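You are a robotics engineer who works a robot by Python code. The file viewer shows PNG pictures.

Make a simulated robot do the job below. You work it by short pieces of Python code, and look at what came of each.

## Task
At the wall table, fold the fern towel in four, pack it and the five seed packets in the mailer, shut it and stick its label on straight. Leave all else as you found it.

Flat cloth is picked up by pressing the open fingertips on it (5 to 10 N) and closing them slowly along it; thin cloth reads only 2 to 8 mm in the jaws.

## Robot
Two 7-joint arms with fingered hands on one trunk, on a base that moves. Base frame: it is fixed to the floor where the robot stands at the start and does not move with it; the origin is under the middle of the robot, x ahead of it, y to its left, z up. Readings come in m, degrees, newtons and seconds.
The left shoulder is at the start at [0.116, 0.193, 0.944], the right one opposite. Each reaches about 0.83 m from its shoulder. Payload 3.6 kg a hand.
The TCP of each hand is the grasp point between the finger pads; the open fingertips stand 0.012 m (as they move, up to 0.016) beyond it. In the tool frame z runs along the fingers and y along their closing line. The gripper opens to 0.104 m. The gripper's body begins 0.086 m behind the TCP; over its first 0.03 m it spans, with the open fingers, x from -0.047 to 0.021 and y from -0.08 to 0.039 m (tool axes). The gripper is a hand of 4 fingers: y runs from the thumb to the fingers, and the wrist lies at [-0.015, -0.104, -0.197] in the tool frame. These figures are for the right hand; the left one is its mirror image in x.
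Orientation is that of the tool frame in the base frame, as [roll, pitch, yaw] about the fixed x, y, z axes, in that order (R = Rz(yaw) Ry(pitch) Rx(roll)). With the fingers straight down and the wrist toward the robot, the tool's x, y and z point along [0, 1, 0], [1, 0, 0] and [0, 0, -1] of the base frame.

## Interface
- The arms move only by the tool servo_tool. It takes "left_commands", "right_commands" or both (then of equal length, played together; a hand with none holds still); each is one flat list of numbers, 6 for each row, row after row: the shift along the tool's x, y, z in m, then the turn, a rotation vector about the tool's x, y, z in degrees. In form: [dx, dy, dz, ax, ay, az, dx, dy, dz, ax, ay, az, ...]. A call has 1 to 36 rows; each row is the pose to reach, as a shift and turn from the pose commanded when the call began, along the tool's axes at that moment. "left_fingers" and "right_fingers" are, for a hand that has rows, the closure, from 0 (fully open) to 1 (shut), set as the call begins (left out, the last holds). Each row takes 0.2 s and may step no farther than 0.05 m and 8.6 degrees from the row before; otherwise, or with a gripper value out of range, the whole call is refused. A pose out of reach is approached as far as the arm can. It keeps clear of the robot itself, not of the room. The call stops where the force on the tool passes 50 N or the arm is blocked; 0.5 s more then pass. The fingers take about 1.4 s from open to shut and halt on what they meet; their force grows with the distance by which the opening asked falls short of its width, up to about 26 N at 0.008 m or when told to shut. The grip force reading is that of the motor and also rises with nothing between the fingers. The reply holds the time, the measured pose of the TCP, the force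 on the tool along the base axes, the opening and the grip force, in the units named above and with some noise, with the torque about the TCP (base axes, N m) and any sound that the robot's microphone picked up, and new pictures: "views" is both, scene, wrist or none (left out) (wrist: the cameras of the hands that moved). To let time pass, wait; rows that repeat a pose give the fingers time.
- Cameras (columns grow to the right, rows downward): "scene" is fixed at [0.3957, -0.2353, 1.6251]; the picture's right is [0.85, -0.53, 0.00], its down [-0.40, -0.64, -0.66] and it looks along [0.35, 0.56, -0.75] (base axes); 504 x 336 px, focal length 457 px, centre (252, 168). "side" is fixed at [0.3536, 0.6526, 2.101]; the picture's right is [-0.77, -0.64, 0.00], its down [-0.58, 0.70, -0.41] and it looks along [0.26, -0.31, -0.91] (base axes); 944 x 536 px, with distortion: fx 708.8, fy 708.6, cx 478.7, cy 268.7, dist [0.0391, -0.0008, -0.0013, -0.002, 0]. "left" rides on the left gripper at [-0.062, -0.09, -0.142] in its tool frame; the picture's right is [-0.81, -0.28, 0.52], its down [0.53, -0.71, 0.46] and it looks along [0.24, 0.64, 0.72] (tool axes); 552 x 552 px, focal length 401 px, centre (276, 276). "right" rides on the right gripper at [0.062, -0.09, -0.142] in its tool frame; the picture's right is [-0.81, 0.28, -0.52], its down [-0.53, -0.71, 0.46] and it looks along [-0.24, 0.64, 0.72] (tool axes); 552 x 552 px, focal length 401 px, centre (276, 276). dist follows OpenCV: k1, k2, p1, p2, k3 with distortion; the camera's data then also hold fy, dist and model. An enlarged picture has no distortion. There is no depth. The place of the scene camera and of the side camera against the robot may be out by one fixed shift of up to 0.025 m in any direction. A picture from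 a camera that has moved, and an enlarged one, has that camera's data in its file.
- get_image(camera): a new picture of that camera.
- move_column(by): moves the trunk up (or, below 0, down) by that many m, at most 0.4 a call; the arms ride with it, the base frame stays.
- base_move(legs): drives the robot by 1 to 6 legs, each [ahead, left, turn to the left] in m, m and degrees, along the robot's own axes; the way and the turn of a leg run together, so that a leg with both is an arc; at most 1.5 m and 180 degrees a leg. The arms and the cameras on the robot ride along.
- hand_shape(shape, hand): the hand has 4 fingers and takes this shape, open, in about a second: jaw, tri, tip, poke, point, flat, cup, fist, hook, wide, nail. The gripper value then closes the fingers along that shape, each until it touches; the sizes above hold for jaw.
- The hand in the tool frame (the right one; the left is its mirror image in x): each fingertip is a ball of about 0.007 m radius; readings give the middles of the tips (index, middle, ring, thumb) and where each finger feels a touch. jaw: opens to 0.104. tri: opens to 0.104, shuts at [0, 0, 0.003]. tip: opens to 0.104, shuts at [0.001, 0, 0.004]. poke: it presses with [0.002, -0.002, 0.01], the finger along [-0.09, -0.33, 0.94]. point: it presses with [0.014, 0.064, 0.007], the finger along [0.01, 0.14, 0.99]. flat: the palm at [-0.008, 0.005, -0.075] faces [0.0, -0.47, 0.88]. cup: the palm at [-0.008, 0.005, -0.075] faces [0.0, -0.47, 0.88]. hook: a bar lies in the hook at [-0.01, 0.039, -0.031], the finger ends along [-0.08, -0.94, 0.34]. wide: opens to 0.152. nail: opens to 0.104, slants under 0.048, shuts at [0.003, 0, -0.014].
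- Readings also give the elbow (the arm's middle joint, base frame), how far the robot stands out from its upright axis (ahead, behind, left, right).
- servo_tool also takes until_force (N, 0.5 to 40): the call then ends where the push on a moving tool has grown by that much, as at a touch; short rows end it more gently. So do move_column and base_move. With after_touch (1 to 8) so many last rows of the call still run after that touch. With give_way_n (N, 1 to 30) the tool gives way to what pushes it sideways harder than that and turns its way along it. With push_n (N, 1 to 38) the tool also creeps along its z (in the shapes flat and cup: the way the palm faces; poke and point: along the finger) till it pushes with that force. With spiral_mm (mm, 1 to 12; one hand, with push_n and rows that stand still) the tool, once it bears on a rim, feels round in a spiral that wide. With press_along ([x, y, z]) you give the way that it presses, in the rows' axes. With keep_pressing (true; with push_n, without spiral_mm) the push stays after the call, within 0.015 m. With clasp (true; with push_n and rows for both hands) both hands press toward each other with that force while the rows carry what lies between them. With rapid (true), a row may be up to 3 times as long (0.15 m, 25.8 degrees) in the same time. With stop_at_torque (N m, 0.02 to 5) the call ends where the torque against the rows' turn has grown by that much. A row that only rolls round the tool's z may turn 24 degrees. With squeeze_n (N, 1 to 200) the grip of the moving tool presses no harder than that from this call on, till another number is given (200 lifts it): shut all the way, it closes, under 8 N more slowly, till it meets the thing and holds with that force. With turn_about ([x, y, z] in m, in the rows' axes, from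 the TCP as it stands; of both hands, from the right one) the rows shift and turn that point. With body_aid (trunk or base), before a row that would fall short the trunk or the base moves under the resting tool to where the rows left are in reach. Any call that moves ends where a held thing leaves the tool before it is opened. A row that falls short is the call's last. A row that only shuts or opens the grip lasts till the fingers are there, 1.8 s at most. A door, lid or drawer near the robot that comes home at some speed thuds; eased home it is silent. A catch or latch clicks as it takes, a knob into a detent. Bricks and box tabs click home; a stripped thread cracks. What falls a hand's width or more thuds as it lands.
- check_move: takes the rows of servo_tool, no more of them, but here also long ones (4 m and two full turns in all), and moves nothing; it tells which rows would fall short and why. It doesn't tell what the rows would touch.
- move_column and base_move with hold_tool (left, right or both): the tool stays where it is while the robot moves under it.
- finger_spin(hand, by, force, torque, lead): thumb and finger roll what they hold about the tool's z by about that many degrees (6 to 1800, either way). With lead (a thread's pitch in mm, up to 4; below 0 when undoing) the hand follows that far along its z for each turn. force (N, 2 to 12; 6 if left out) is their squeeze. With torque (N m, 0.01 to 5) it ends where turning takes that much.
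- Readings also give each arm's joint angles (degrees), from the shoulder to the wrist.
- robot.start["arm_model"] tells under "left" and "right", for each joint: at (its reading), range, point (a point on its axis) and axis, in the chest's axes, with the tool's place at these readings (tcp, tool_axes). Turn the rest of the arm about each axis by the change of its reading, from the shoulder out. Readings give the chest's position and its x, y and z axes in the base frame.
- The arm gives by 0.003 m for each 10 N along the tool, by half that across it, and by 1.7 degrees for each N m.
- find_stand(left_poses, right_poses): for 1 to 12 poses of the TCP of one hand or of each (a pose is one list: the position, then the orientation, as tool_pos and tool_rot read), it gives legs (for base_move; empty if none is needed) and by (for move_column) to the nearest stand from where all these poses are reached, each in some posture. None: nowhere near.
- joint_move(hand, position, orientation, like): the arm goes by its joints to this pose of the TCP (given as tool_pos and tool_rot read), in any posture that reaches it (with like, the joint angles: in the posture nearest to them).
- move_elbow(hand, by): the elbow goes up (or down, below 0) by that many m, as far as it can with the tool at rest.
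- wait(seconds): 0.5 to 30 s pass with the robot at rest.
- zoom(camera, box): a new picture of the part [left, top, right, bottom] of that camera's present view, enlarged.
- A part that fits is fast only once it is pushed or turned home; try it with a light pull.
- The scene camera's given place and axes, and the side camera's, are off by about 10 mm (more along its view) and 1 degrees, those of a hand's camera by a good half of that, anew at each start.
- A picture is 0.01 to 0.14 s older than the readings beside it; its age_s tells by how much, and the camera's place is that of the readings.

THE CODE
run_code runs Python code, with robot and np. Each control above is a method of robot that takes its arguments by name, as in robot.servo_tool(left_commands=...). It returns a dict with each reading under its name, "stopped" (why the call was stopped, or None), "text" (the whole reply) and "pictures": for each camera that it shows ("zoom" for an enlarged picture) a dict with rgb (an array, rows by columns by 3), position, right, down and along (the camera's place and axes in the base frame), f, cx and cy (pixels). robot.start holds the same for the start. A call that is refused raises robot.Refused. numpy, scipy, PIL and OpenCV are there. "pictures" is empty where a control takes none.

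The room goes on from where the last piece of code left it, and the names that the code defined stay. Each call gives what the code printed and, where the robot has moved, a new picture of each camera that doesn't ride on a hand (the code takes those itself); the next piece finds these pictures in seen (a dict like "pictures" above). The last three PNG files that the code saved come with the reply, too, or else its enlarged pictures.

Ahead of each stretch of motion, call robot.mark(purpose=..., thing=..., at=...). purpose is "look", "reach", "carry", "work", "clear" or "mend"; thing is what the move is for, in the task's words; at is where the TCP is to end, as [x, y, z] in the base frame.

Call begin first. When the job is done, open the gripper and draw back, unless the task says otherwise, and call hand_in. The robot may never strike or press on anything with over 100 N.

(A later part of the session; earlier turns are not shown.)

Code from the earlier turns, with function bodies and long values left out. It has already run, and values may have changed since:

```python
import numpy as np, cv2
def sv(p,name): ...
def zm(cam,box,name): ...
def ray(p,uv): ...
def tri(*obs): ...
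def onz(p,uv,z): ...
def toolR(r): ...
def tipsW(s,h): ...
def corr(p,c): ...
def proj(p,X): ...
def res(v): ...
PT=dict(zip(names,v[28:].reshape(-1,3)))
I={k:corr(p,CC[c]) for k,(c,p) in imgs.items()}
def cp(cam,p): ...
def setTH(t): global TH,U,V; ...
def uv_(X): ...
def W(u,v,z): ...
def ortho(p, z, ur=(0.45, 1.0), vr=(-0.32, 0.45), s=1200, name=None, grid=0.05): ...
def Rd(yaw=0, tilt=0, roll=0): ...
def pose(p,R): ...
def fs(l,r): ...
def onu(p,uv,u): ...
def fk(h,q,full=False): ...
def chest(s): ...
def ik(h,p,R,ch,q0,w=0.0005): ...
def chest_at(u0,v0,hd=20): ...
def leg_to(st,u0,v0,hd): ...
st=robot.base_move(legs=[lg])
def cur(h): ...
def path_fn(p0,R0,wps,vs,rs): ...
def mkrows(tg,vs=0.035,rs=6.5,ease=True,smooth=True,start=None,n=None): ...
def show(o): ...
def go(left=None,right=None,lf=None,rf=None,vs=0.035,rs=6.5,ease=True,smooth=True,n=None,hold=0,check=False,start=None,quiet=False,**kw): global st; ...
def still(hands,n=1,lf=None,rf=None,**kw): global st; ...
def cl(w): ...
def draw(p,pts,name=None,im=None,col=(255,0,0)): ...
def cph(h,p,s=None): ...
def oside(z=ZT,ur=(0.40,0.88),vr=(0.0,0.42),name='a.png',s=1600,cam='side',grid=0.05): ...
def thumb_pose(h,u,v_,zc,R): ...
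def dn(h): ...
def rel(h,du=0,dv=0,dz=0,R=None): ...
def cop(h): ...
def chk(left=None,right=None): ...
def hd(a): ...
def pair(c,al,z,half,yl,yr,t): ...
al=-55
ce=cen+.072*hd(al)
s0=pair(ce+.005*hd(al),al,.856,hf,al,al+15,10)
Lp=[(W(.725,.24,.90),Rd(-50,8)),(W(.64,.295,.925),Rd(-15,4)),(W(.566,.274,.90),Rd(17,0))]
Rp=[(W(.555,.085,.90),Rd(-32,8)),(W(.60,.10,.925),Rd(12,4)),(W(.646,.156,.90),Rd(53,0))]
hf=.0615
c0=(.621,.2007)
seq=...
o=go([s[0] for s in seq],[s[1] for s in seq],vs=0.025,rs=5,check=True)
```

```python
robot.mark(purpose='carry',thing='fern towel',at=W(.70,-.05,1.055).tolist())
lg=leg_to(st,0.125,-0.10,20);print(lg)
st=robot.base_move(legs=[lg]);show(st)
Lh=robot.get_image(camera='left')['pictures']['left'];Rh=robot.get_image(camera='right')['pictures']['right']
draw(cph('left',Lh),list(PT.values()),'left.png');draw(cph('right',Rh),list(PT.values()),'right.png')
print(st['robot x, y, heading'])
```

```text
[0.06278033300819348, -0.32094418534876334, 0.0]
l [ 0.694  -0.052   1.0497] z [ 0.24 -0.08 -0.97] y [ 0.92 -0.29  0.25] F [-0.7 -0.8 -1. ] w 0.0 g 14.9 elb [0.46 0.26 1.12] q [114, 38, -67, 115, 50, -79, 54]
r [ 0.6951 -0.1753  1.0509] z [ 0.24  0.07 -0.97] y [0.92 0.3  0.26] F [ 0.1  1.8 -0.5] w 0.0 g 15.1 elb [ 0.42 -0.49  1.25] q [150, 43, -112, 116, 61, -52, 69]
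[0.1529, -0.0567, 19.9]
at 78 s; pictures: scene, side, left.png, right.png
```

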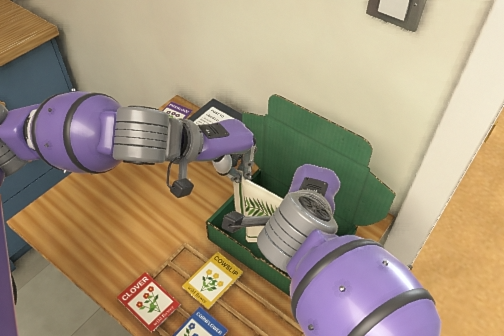

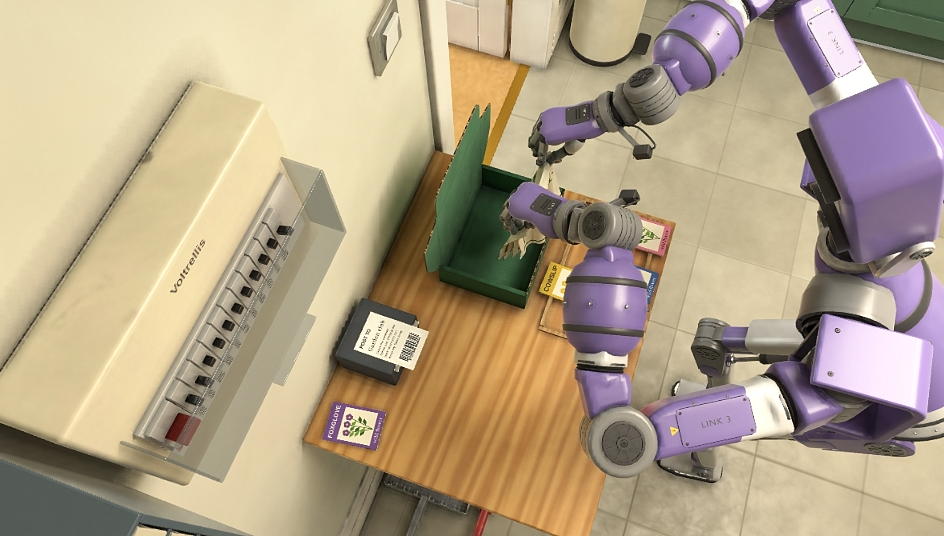

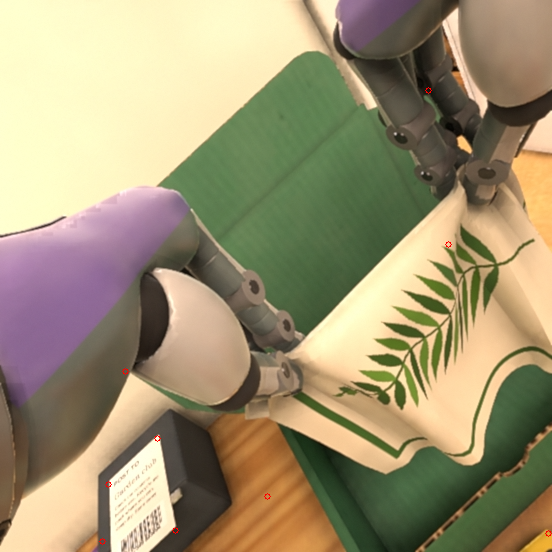

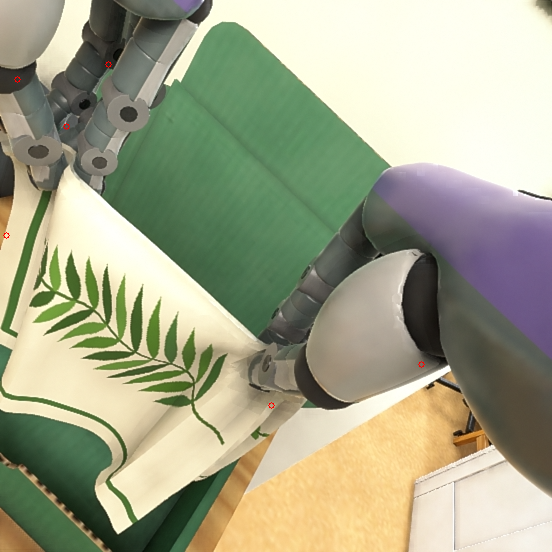

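```python
robot.mark(purpose='carry',thing='fern towel',at=W(.785,-.05,.86).tolist())
hf=.062;vc=-.110
seq=[pair((u,vc),0,z,hf,-15,15,t) for u,z,t in[(.635,1.045,15),(.612,1.01,15),(.63,.987,15),(.685,.962,15),(.725,.935,15)]]
o=go([s[0] for s in seq],[s[1] for s in seq],vs=0.02,check=True)
if 'every row' in o['text']:
    go([s[0] for s in seq],[s[1] for s in seq],vs=0.02,views='wrist')
    for h in('left','right'): sv(st['pictures'][h],h+'.png')
    a=zm('side',[420,150,600,330],'a.png')
```

```text
14 rows: every row is in reach
left fingertips at the last pose, as now bent (base frame): [[0.701, 0.193, 0.933], [0.7, 0.213, 0.933], [0.695, 0.23, 0.937], [0.689, 0.2, 0.93]]
right fingertips at the last pose, as now bent (base frame): [[0.745, 0.091, 0.932], [0.749, 0.078, 0.932], [0.756, 0.063, 0.936], [0.735, 0.081, 0.93]]
l [ 0.7243 -0.0503  0.9372] z [ 0.25 -0.07 -0.97] y [ 0.93 -0.25  0.26] F [-0.6  0.1 -0.6] w 0.0 g 14.7 elb [0.45 0.26 1.06] q [102, 38, -74, 110, 35, -68, 59]
r [ 0.7248 -0.173   0.9348] z [ 0.25  0.06 -0.97] y [0.93 0.25 0.26] F [-0.1  0.6  0.3] w 0.0 g 14.9 elb [ 0.45 -0.47  1.19] q [136, 38, -117, 110, 39, -49, 84]
  > left joints allow a turn about the tool's z of: [190.0, -130.0]
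  > right joints allow a turn about the tool's z of: [130.0, -30.0]
at 82 s; pictures: scene, side, left.png, right.png, a.png
```

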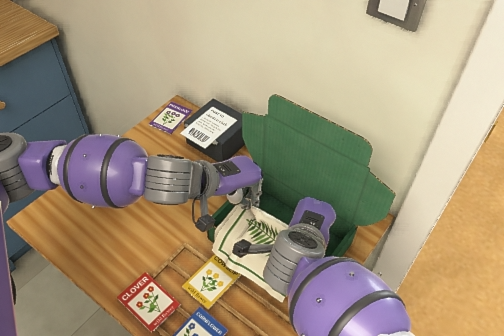

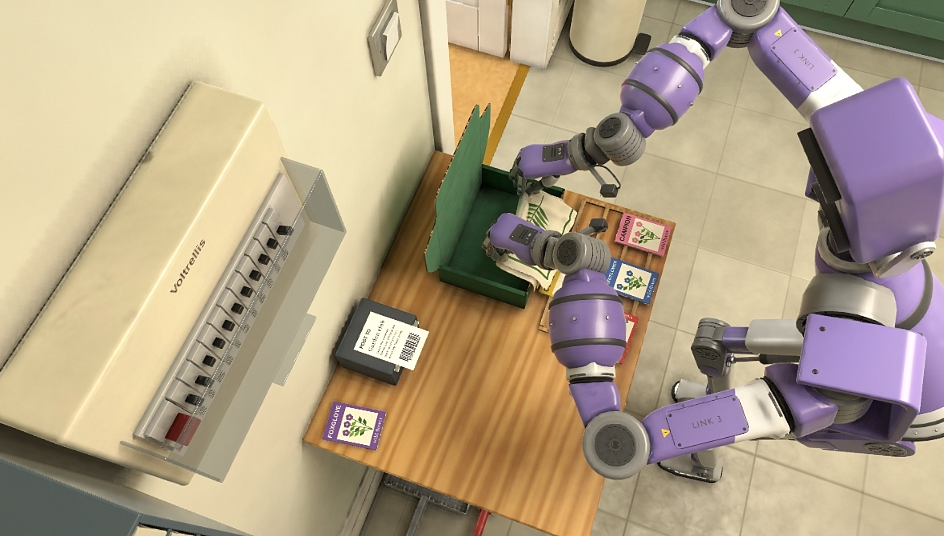

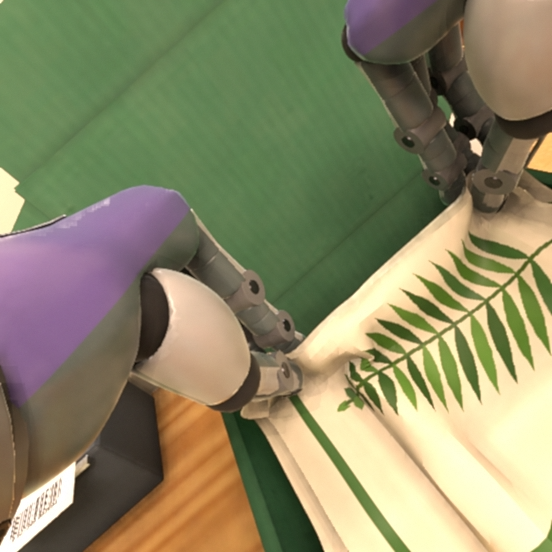

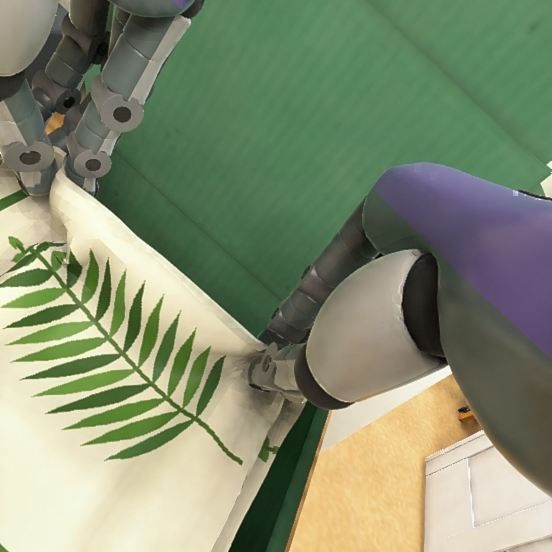

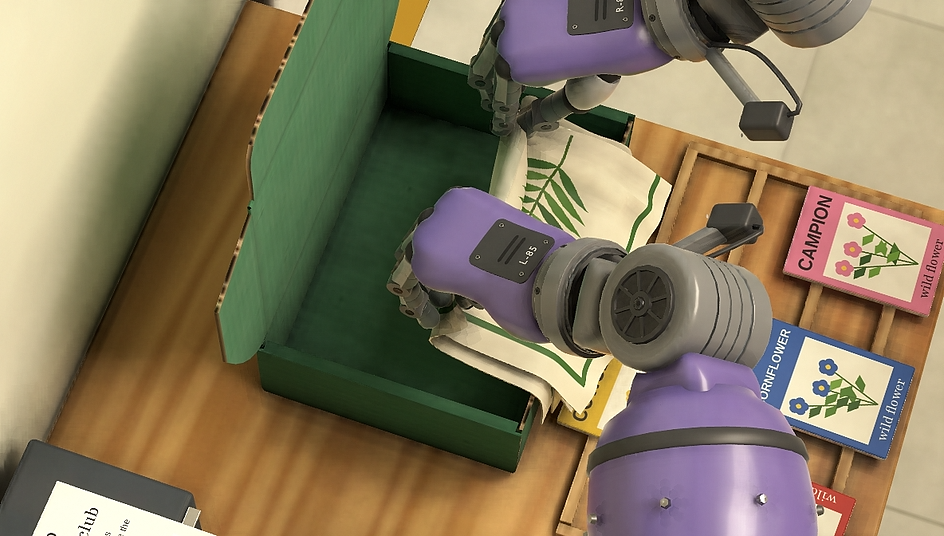

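```python
seq=[pair((u,vc),0,z,hf,-14,14,t) for u,z,t in[(.765,.935,21),(.792,.935,26)]]
go([s[0] for s in seq],[s[1] for s in seq],vs=0.016,views='wrist')
for h in('left','right'): sv(st['pictures'][h],h+'.png')
a=zm('scene',[190,140,370,300],'a.png')
```

```text
l [ 0.7915 -0.0481  0.936 ] z [ 0.43 -0.1  -0.9 ] y [ 0.87 -0.22  0.44] F [-0.9 -1.3 -0.4] w 0.0 g 15.2 elb [0.46 0.25 1.05] q [99, 35, -74, 99, 22, -56, 61]
r [ 0.7923 -0.1724  0.9343] z [ 0.42  0.11 -0.9 ] y [0.87 0.22 0.44] F [0.3 1.3 0.3] w 0.0 g 15.3 elb [ 0.47 -0.46  1.16] q [128, 36, -113, 99, 22, -44, 91]
  > left joints allow a turn about the tool's z of: [40.0, -150.0]
  > right joints allow a turn about the tool's z of: [150.0, -130.0]
at 83 s; pictures: scene, side, left.png, right.png, a.png
```

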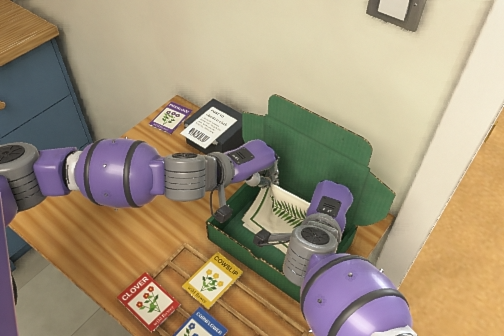

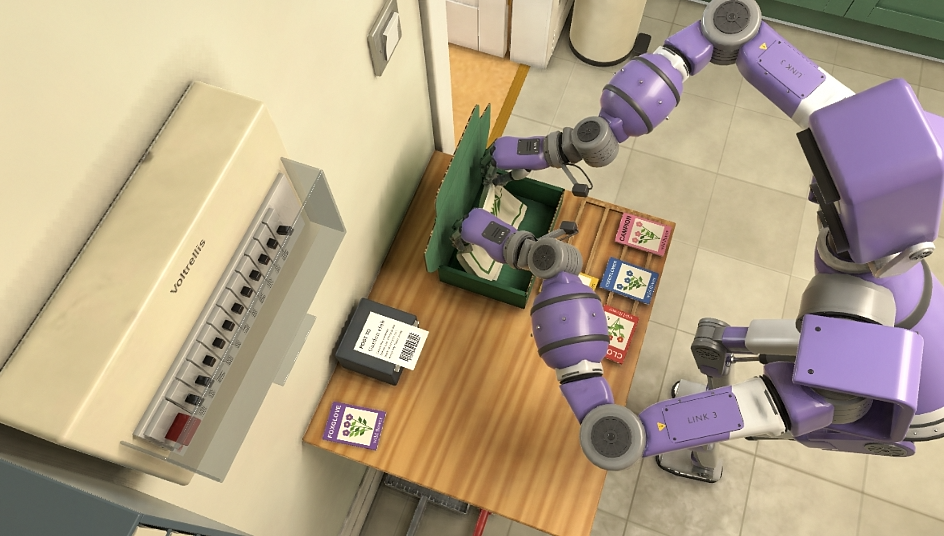

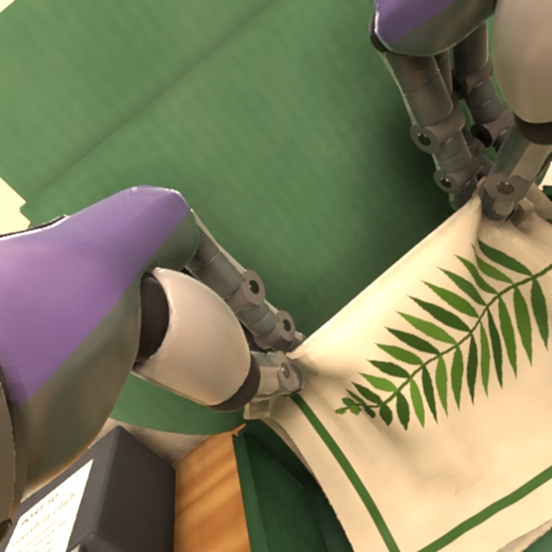

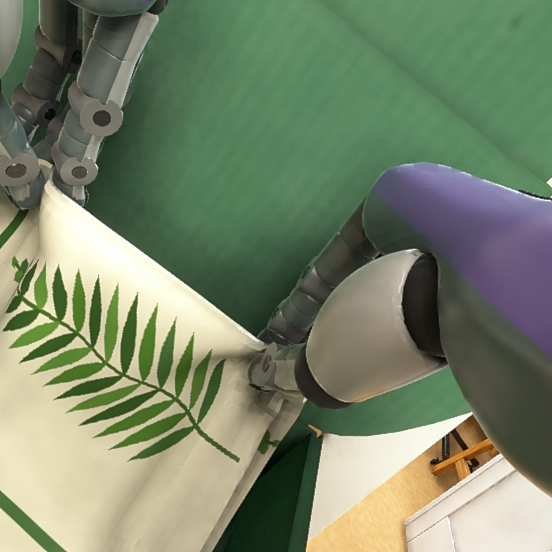

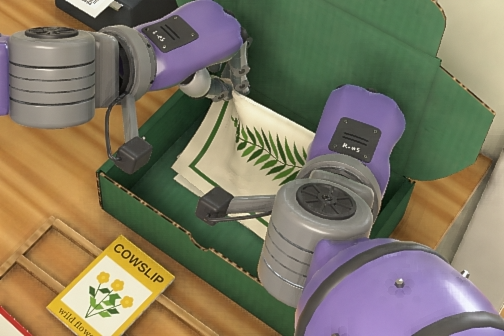

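```python
ac=cp('scene',a);sdn=cp('side',seen['side'])
print(uv_(tri((ac,(172,166)),(sdn,(497,281)))[0]),uv_(onz(ac,(174,180),.824)))
seq=[pair((u,vc),0,z,hf,-13,13,t) for u,z,t in[(.778,.91,18),(.772,.885,14)]]
go([s[0] for s in seq],[s[1] for s in seq],vs=0.02,views='wrist')
for h in('left','right'): sv(st['pictures'][h],h+'.png')
a=zm('scene',[190,140,370,300],'a.png')
```

```text
[ 0.7278 -0.0199  0.8413] [ 0.7279 -0.0255  0.824 ]
l [ 0.773  -0.0477  0.8828] z [ 0.23 -0.06 -0.97] y [ 0.95 -0.21  0.24] F [-0.3 -1.8 -0.2] w 0.0 g 15.0 elb [0.46 0.23 1.04] q [98, 33, -76, 94, 32, -60, 57]
r [ 0.7734 -0.173   0.8864] z [ 0.24  0.06 -0.97] y [0.95 0.22 0.24] F [0.2 1.7 0.3] w 0.0 g 15.5 elb [ 0.47 -0.44  1.17] q [129, 32, -118, 96, 37, -43, 84]
  > left joints allow a turn about the tool's z of: [110.0, -120.0]
  > right joints allow a turn about the tool's z of: [130.0, -30.0]
at 85 s; pictures: scene, side, left.png, right.png, a.png
```

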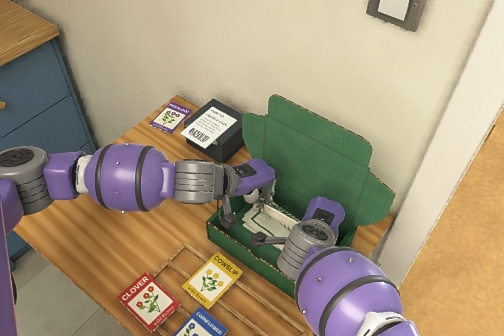

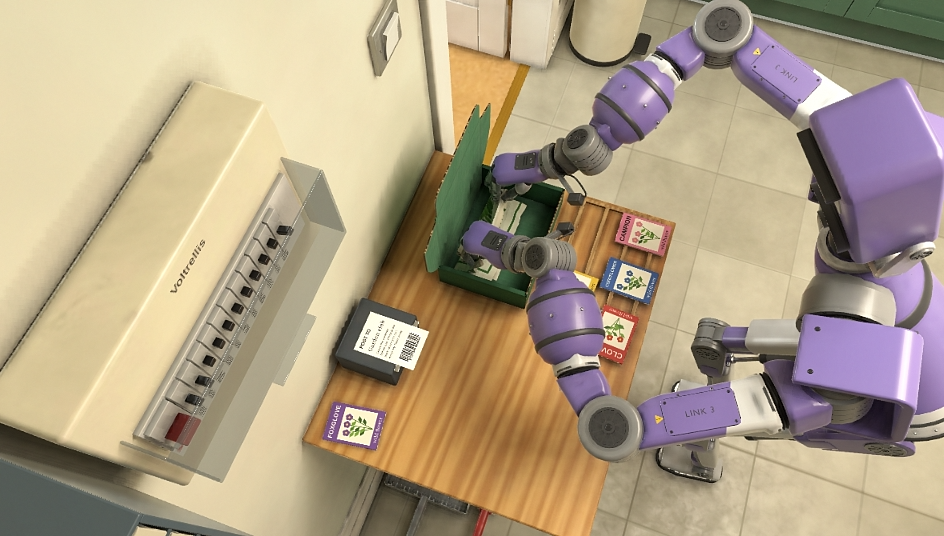

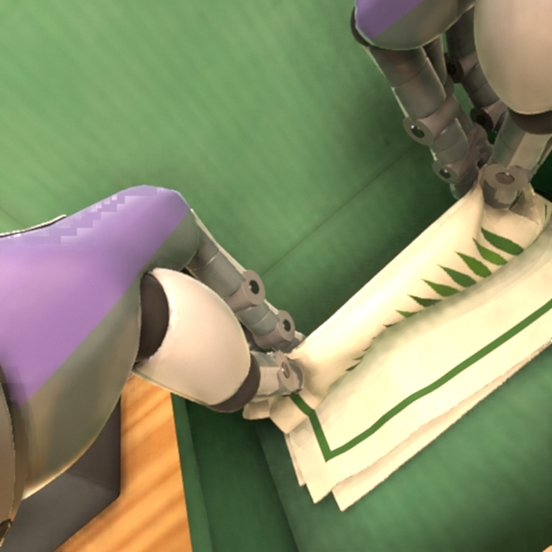

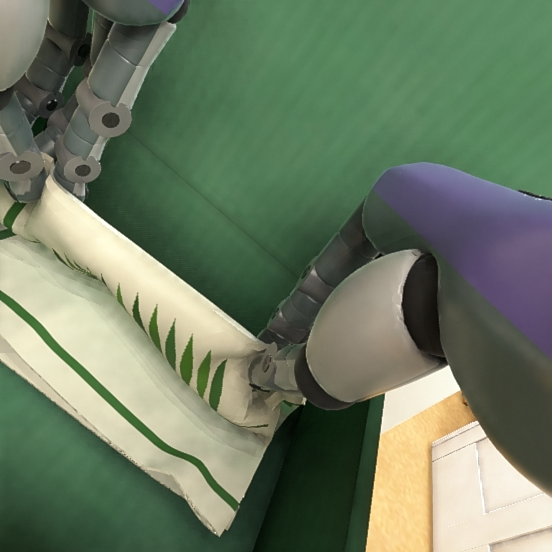

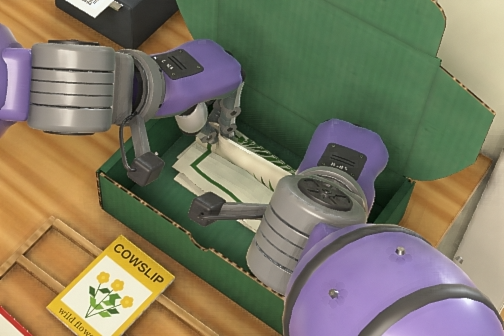

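```python
robot.mark(purpose='mend',thing='fern towel',at=W(.785,-.05,.858).tolist())
wp=[(.765,.95,15),(.725,1.03,15),(.66,1.048,15),(.615,1.02,15),(.625,.987,15),(.68,.957,14),(.71,.922,12),(.728,.888,10),(.748,.868,10)]
seq=[pair((u,vc),0,z,hf,-14,14,t) for u,z,t in wp]
o=go([s[0] for s in seq],[s[1] for s in seq],vs=0.02,check=True)
if 'every row' in o['text']:
    go([s[0] for s in seq],[s[1] for s in seq],vs=0.02,views='wrist')
    for h in('left','right'): sv(st['pictures'][h],h+'.png')
    a=zm('scene',[190,140,370,300],'a.png')
```

```text
26 rows: every row is in reach
left fingertips at the last pose, as now bent (base frame): [[0.722, 0.203, 0.865], [0.72, 0.223, 0.865], [0.716, 0.239, 0.869], [0.709, 0.21, 0.863]]
right fingertips at the last pose, as now bent (base frame): [[0.764, 0.1, 0.864], [0.768, 0.087, 0.864], [0.775, 0.073, 0.868], [0.754, 0.091, 0.862]]
l [ 0.7491 -0.0464  0.8682] z [ 0.17 -0.04 -0.99] y [ 0.96 -0.24  0.17] F [ 0.2 -1.5 -0.9] w 0.0 g 14.6 elb [0.46 0.24 1.05] q [100, 34, -79, 98, 35, -62, 57]
r [ 0.7463 -0.1701  0.8681] z [ 0.16  0.04 -0.99] y [0.96 0.24 0.17] F [ 0.4  0.2 -0.1] w 0.0 g 14.8 elb [ 0.48 -0.44  1.16] q [128, 32, -119, 98, 41, -45, 82]
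  > left joints allow a turn about the tool's z of: [110.0, -130.0]
  > right joints allow a turn about the tool's z of: [130.0, -30.0]
at 90 s; pictures: scene, side, left.png, right.png, a.png
```

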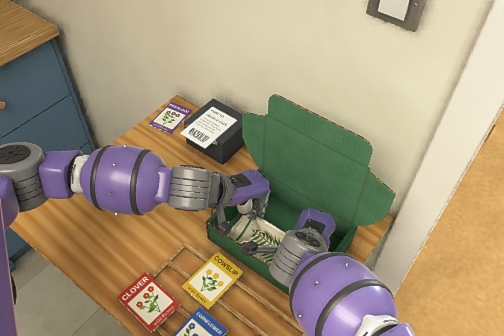

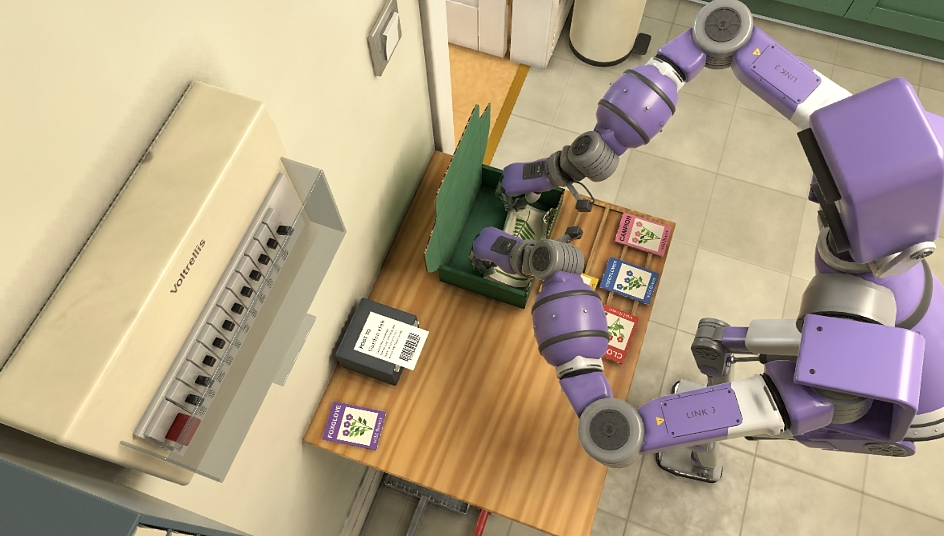

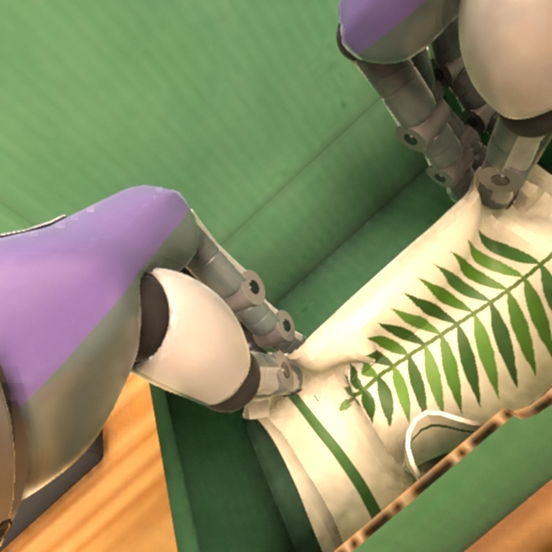

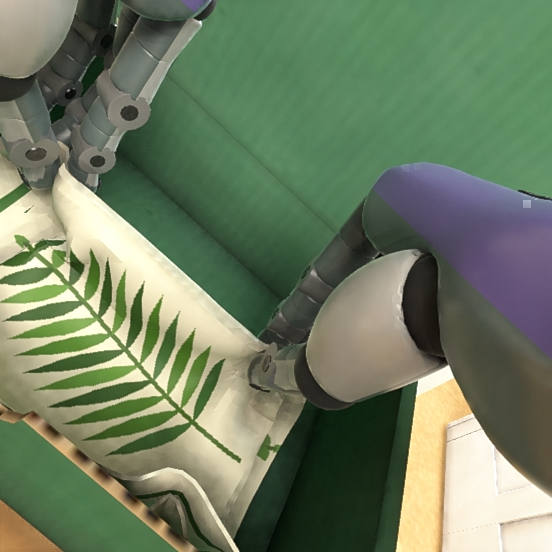

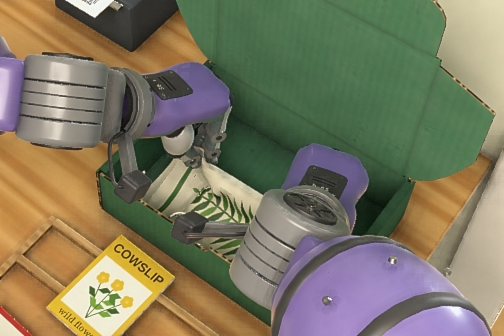

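```python
robot.mark(purpose='carry',thing='fern towel',at=W(.79,-.05,.86).tolist())
seq=[pair((u,vc),0,z,hf,-12,12,t) for u,z,t in[(.772,.860,14),(.793,.860,20)]]
go([s[0] for s in seq],[s[1] for s in seq],vs=0.012,views='wrist')
for h in('left','right'): sv(st['pictures'][h],h+'.png')
a=zm('scene',[190,140,370,300],'a.png')
```

```text
l [ 0.7923 -0.0495  0.861 ] z [ 0.33 -0.07 -0.94] y [ 0.92 -0.2   0.34] F [ 0.5  0.6 -0.7] w 0.0 g 15.2 elb [0.46 0.23 1.03] q [96, 32, -78, 92, 21, -53, 62]
r [ 0.7925 -0.1721  0.8607] z [ 0.34  0.07 -0.94] y [0.92 0.2  0.35] F [-0.3  0.7  0. ] w 0.0 g 14.9 elb [ 0.48 -0.43  1.13] q [122, 31, -115, 92, 23, -43, 92]
  > left joints allow a turn about the tool's z of: [40.0, -120.0]
  > right joints allow a turn about the tool's z of: [130.0, -110.0]
at 92 s; pictures: scene, side, left.png, right.png, a.png
```

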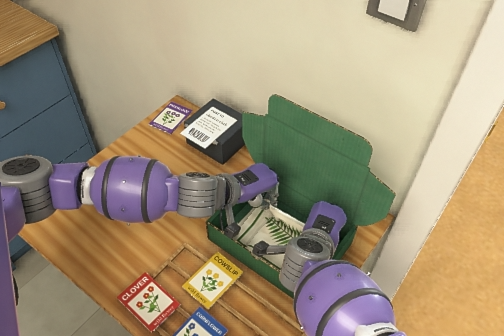

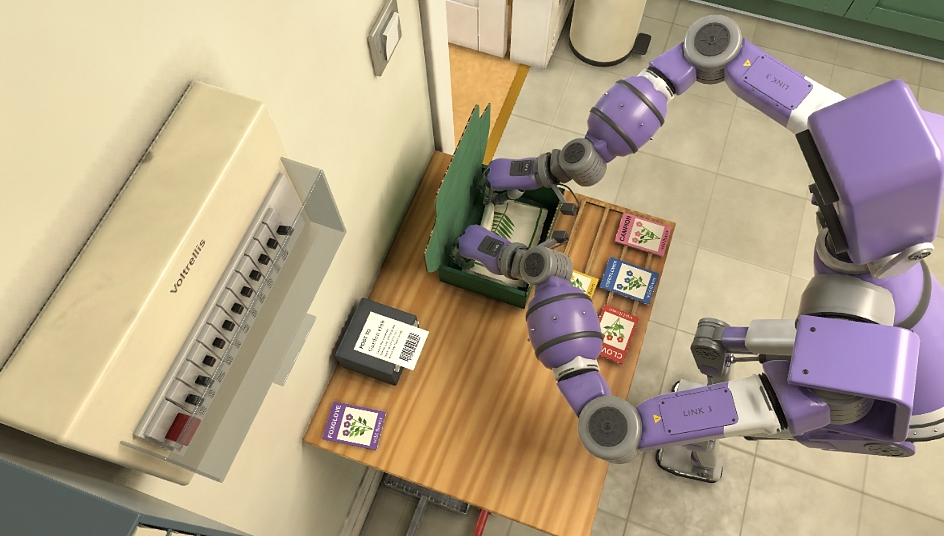

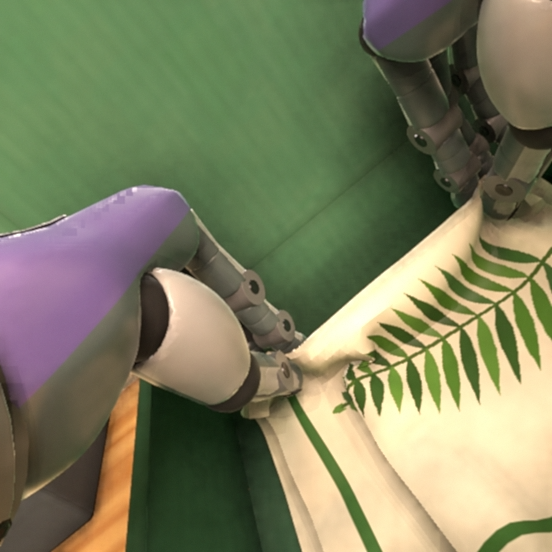

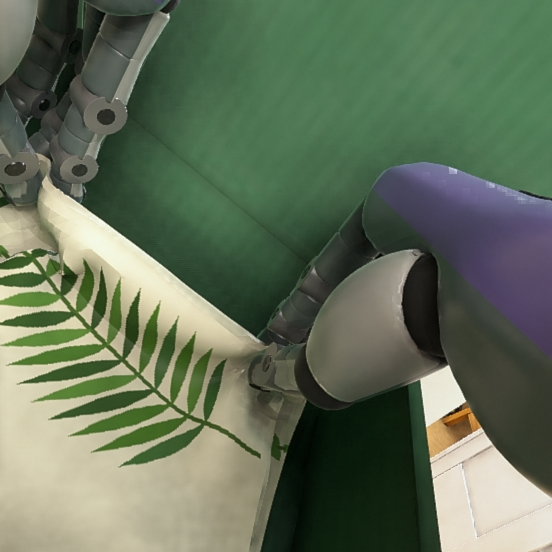

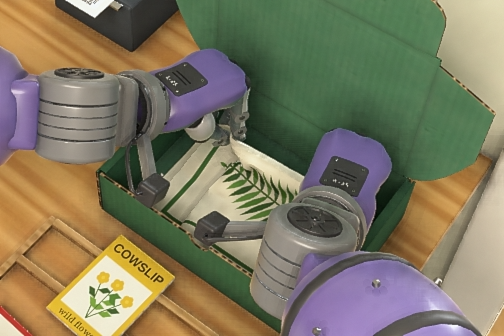

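```python
robot.mark(purpose='clear',thing='fern towel',at=W(.76,-.05,.94).tolist())
seq=[pair((u,vc),0,z,h_,-12,12,t) for u,z,t,h_ in[(.793,.863,20,.062),(.785,.89,18,.062),(.75,.945,12,.07)]]
go([s[0] for s in seq],[s[1] for s in seq],vs=0.018,lf=cl(.018),rf=cl(.018),quiet=True)
for nm,pts in dict(camp=[(501,165),(528,81),(670,124),(646,211)],corn=[(456,299),(488,214),(633,264),(604,353)],cow=[(277,315),(311,228),(453,279),(420,371)],clov=[(472,356),(573,394)]).items():
    P=np.array([uv_(onz(I['Zf'],q,.8345)) for q in pts]);print(nm,P[:,:2].tolist(),P.mean(0))
robot.mark(purpose='reach',thing='seed packets',at=W(.592,-.06,.836).tolist())
Lp=[(W(.67,-.02,.96),Rd(-50,6)),(W(.592,-.058,.89),Rd(-92,0))];Rp=[(W(.62,-.225,.96),Rd(52,6)),(W(.485,-.2145,.89),Rd(90,0))]
o=go(Lp,Rp,check=True)
if 'every row' in o['text']:
    go(Lp,Rp,lf=cl(.082),rf=cl(.082),views='wrist')
    for h in('left','right'): sv(st['pictures'][h],h+'.png')
    a=zm('scene',[190,140,370,300],'a.png')
```

```text
camp [[0.5346, -0.1821], [0.5342, -0.2499], [0.4358, -0.25], [0.4355, -0.1814]] [ 0.485025 -0.21585   0.8345  ]
corn [[0.5364, -0.0785], [0.5331, -0.1443], [0.4344, -0.1412], [0.437, -0.0741]] [ 0.485225 -0.109525  0.8345  ]
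cow [[0.6422, -0.0289], [0.6401, -0.0954], [0.5421, -0.0915], [0.5445, -0.0227]] [ 0.592225 -0.059625  0.8345  ]
clov [[0.5159, -0.0438], [0.4486, -0.0403]] [ 0.48225 -0.04205  0.8345 ]
14 rows: every row is in reach
left fingertips at the last pose, as now bent (base frame): [[0.575, 0.131, 0.885], [0.591, 0.136, 0.885], [0.607, 0.141, 0.889], [0.57, 0.165, 0.886]]
right fingertips at the last pose, as now bent (base frame): [[0.518, -0.023, 0.888], [0.533, -0.016, 0.889], [0.548, -0.011, 0.892], [0.535, -0.052, 0.889]]
l [ 0.5925 -0.0589  0.8878] z [ 0. -0. -1.] y [-0.04 -1.    0.  ] F [0.  0.3 0.1] w 0.0839 g 0.0 elb [0.44 0.28 1.07] q [102, 42, -76, 103, 99, -64, -37]
r [ 0.4831 -0.2134  0.8922] z [-0.   -0.01 -1.  ] y [ 0.    1.   -0.01] F [0.  0.3 0.7] w 0.0801 g 0.1 elb [ 0.36 -0.56  1.17] q [134, 63, -117, 130, 106, -42, -34]
  > left joints allow a turn about the tool's z of: [150.0, -180.0]
  > right joints allow a turn about the tool's z of: [30.0, -180.0]
at 97 s; pictures: scene, side, left.png, right.png, a.png
```

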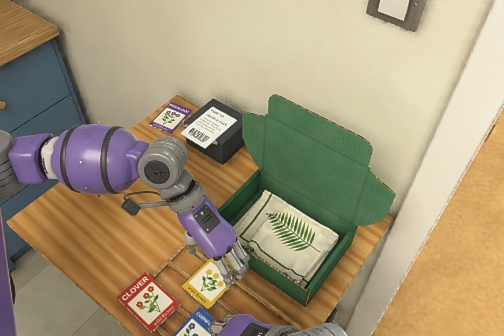

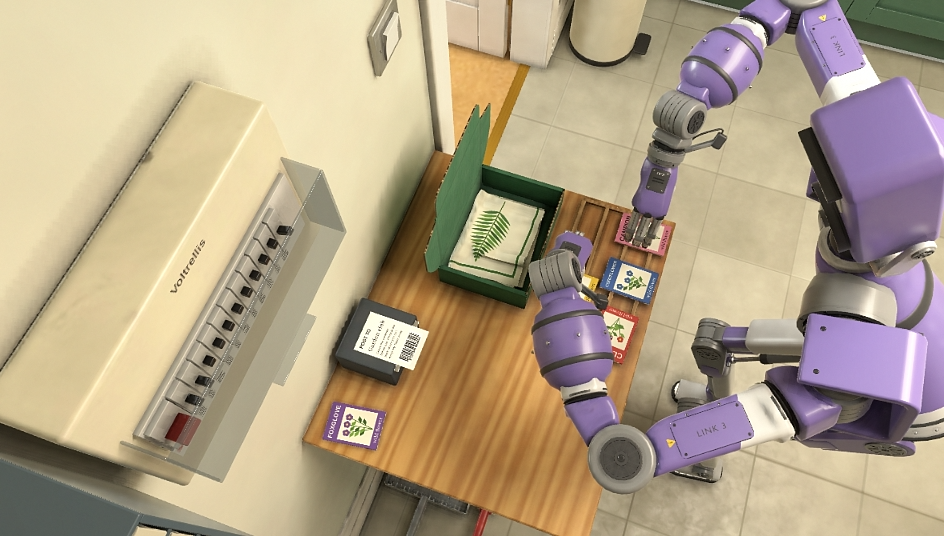

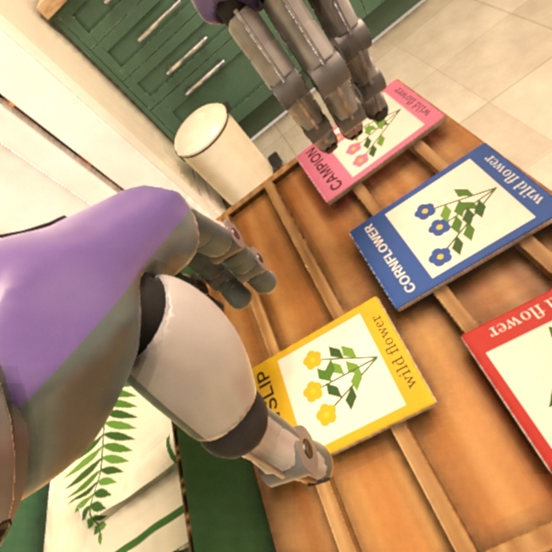

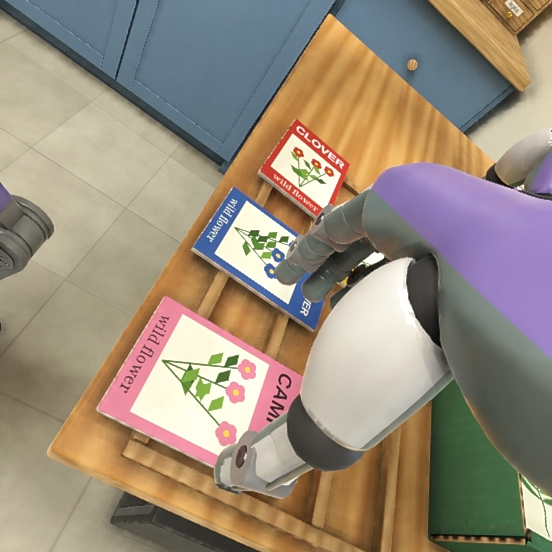

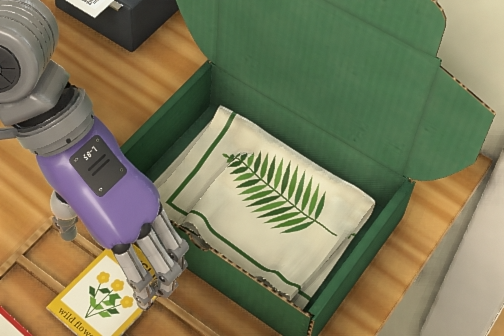

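```python
Lh=cph('left',st['pictures']['left']);Rh=cph('right',st['pictures']['right']);sdn=cp('side',seen['side'])
print('cow BR',tri((Lh,(437,402)),(I['Zf'],(420,371))));print('cow',uv_(onz(Lh,(437,402),.8345)),uv_(onz(Lh,(377,296),.8345)))
print('camp',[uv_(onz(Rh,q,.8345)) for q in[(97,408),(164,296)]],uv_(tri((Rh,(164,296)),(Lh,(445,114)))[0]),uv_(tri((Rh,(97,408)),(Lh,(397,79)))[0]))
print('corn',[uv_(onz(Rh,q,.8345)) for q in[(193,247),(233,187),(316,330)]],[uv_(onz(Lh,q,.8345)) for q in[(351,232),(399,307),(486,143)]])
print('clov',[uv_(onz(Rh,q,.8345)) for q in[(259,171),(296,120),(350,164),(316,217)]])
zz=oside(z=.826,ur=(0.62,0.88),vr=(-0.26,0.04),s=2600)
b=zm('right',[80,280,330,530],'right.png')
c=zm('side',[450,170,560,300],'left.png')
```

```text
cow BR (array([0.5216, 0.158 , 0.8171]), [0.0, 0.0])
cow [ 0.543  -0.0247  0.8345] [ 0.5391 -0.0928  0.8345]
camp [array([ 0.4323, -0.2502,  0.8345]), array([ 0.432 , -0.1827,  0.8345])] [ 0.4327 -0.1835  0.8355] [ 0.4325 -0.2503  0.8345]
corn [array([ 0.4316, -0.1419,  0.8345]), array([ 0.4338, -0.0744,  0.8345]), array([ 0.5302, -0.1459,  0.8345])] [array([ 0.5301, -0.1459,  0.8345]), array([ 0.5323, -0.0788,  0.8345]), array([ 0.4329, -0.1418,  0.8345])]
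clov [array([ 0.4449, -0.0411,  0.8345]), array([0.4523, 0.0554, 0.8345]), array([0.5199, 0.0521, 0.8345]), array([ 0.5037, -0.0466,  0.8345])]
at 97 s; pictures: a.png, right.png, left.png
```

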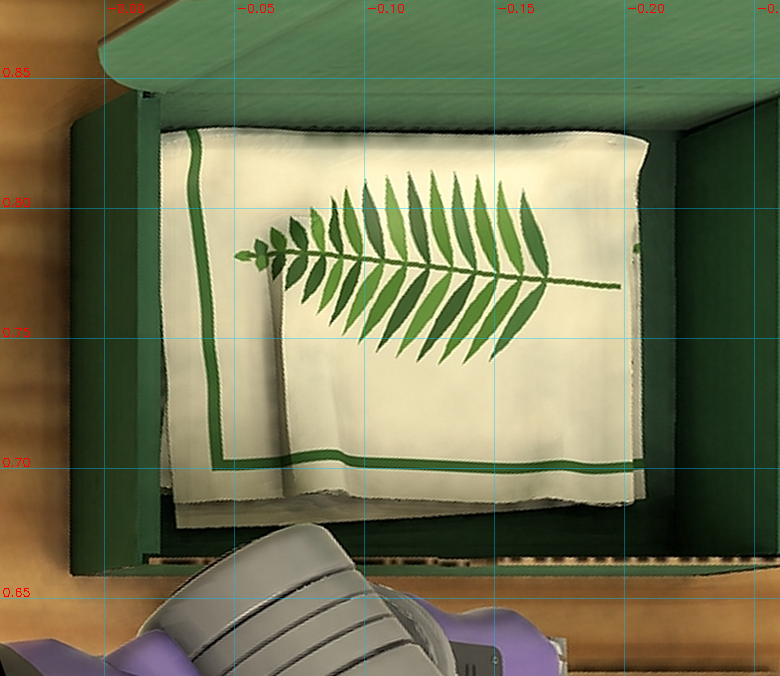

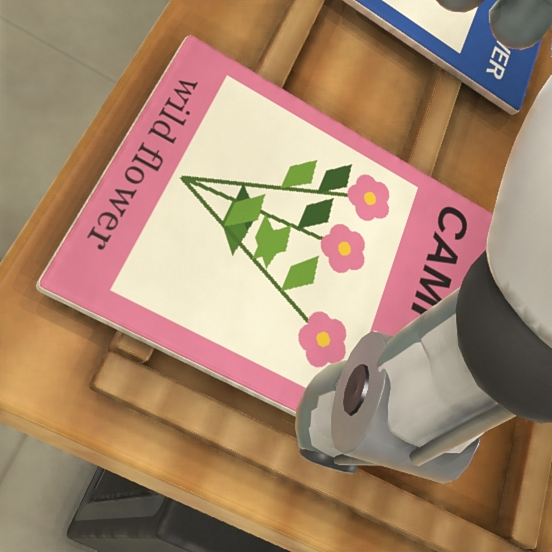

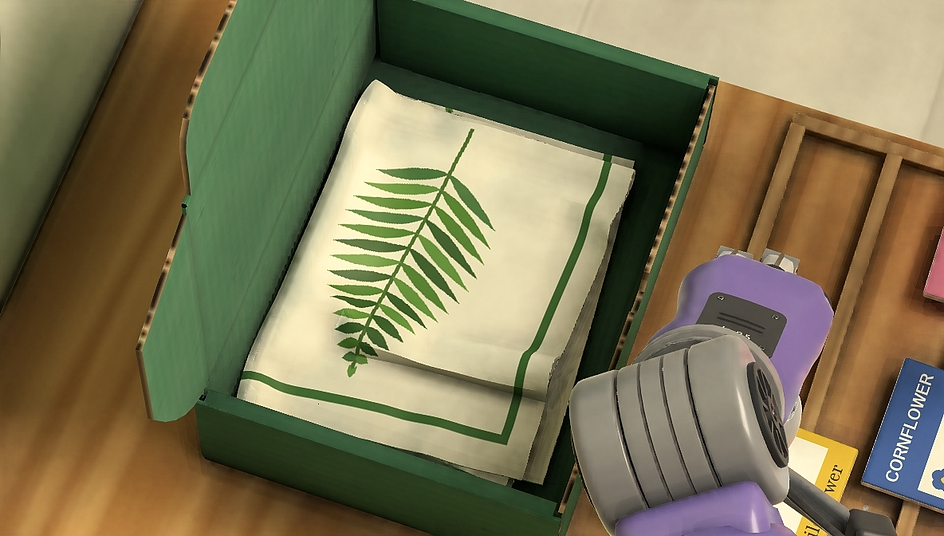

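```python
bc=cph('right',b);print('bar',[uv_(onz(bc,q,.828)) for q in[(91,387),(108,350),(455,551)]])
go([(W(.590,-.0605,.843),Rd(-93,0))],[(W(.4815,-.2165,.843),Rd(90,0))],vs=0.02,quiet=True)
still(['left','right'],n=3,push_n=2)
still(['left','right'],n=3,lf=1,rf=1,push_n=2,squeeze_n=9,views='wrist')
for h in('left','right'): sv(st['pictures'][h],h+'.png')
```

```text
bar [array([ 0.4529, -0.2621,  0.828 ]), array([ 0.4524, -0.2545,  0.828 ]), array([ 0.5462, -0.2614,  0.828 ])]
l [ 0.5894 -0.0597  0.8418] z [-0.  0. -1.] y [-0.05 -1.   -0.  ] F [ 0.6 -0.3 -0.1] w 0.0839 g 0.0 elb [0.43 0.28 1.04] q [98, 41, -78, 101, 96, -61, -41]
r [ 0.4812 -0.2172  0.8403] z [ 0. -0. -1.] y [-0.01  1.   -0.  ] F [ 0.4 -1.2 -0.9] w 0.0801 g 0.0 elb [ 0.37 -0.56  1.15] q [129, 61, -122, 128, 101, -36, -37]
  > left joints allow a turn about the tool's z of: [150.0, -180.0]
  > right joints allow a turn about the tool's z of: [40.0, -190.0]
l [ 0.588  -0.0595  0.8437] z [-0. -0. -1.] y [-0.05 -1.    0.  ] F [-0.   0.9  3.1] w 0.0507 g 9.0 elb [0.43 0.28 1.04] q [98, 41, -78, 102, 96, -61, -41]
r [ 0.4831 -0.2165  0.8444] z [ 0. -0. -1.] y [-0.01  1.   -0.  ] F [ 0.7 -1.2  7.7] w 0.0539 g 7.4 elb [ 0.37 -0.55  1.15] q [130, 61, -122, 128, 101, -36, -37]
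  > left_touch: [[-0.0088, 0.0298, 0.0111], [0.0112, 0.0302, 0.01], -, [0.0049, -0.0398, 0.0114]]
  > right_touch: [[0.0058, 0.0349, 0.0103], [-0.0106, 0.0355, 0.0093], -, [-0.0013, -0.0345, 0.0093]]
  > left joints allow a turn about the tool's z of: [150.0, -180.0]
  > right joints allow a turn about the tool's z of: [40.0, -190.0]
at 102 s; pictures: scene, side, left.png, right.png
```

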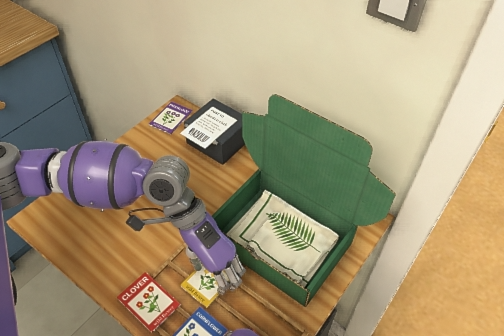

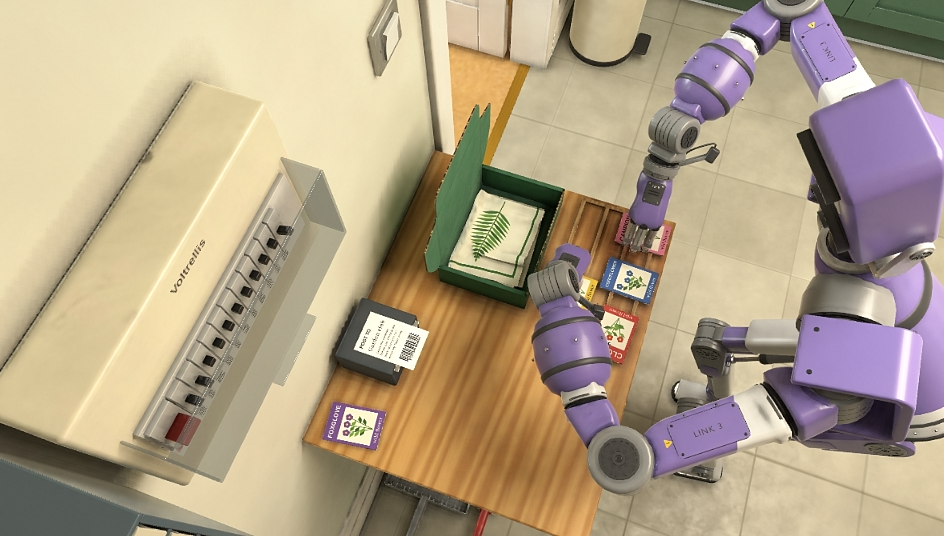

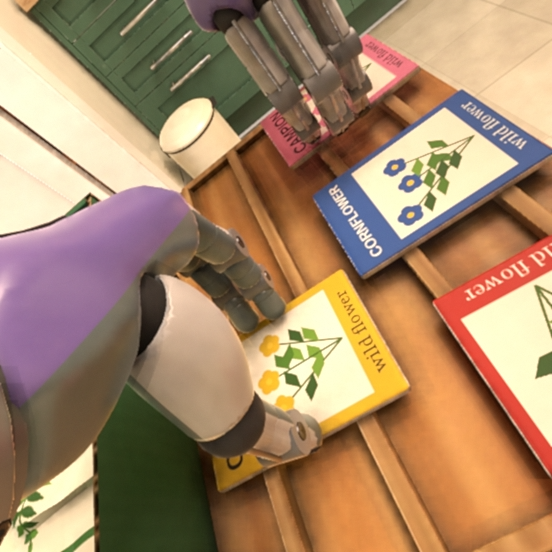

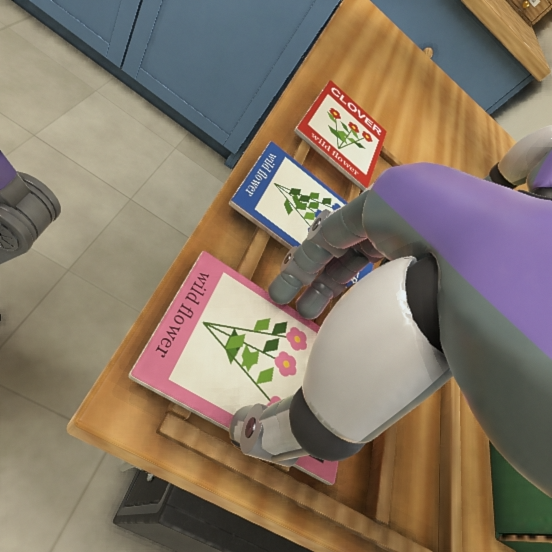

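```python
robot.mark(purpose='mend',thing='seed packets',at=W(.59,-.06,.836).tolist())
go([(W(.590,-.060,.847),Rd(-93,0))],[(W(.4815,-.2165,.847),Rd(90,0))],n=2,ease=False,lf=cl(.082),rf=cl(.084),quiet=True)
go([(W(.590,-.060,.8365),Rd(-93,0))],[(W(.4815,-.2165,.8365),Rd(90,0))],n=4,ease=False,views='wrist')
print(st['left_fingertips'],st['right_fingertips'])
for h in('left','right'): sv(st['pictures'][h],h+'.png')
```

```text
l [ 0.5918 -0.0587  0.8368] z [ 0.01  0.   -1.  ] y [-0.05 -1.   -0.  ] F [-0.  -0.1  0.5] w 0.0824 g 0.1 elb [0.43 0.27 1.04] q [97, 41, -78, 101, 95, -60, -41]
r [ 0.4828 -0.2176  0.8364] z [-0.    0.01 -1.  ] y [0.   1.   0.01] F [ 0.6 -0.4  0.1] w 0.0854 g 0.0 elb [ 0.37 -0.56  1.15] q [128, 61, -122, 128, 101, -35, -37]
  > right_touch: [-, -, [-0.0292, 0.0532, 0.0082], -]
  > left joints allow a turn about the tool's z of: [150.0, -180.0]
  > right joints allow a turn about the tool's z of: [10.0, -190.0]
[[-0.0062, 0.0477, 0.0036], [0.0115, 0.0491, 0.0046], [0.0286, 0.0473, -0.0003], [0.0, -0.0494, 0.003]] [[0.0063, 0.0488, 0.0044], [-0.0102, 0.0487, 0.0042], [-0.0268, 0.0505, 0.0016], [-0.0001, -0.0499, 0.004]]
at 104 s; pictures: scene, side, left.png, right.png
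```

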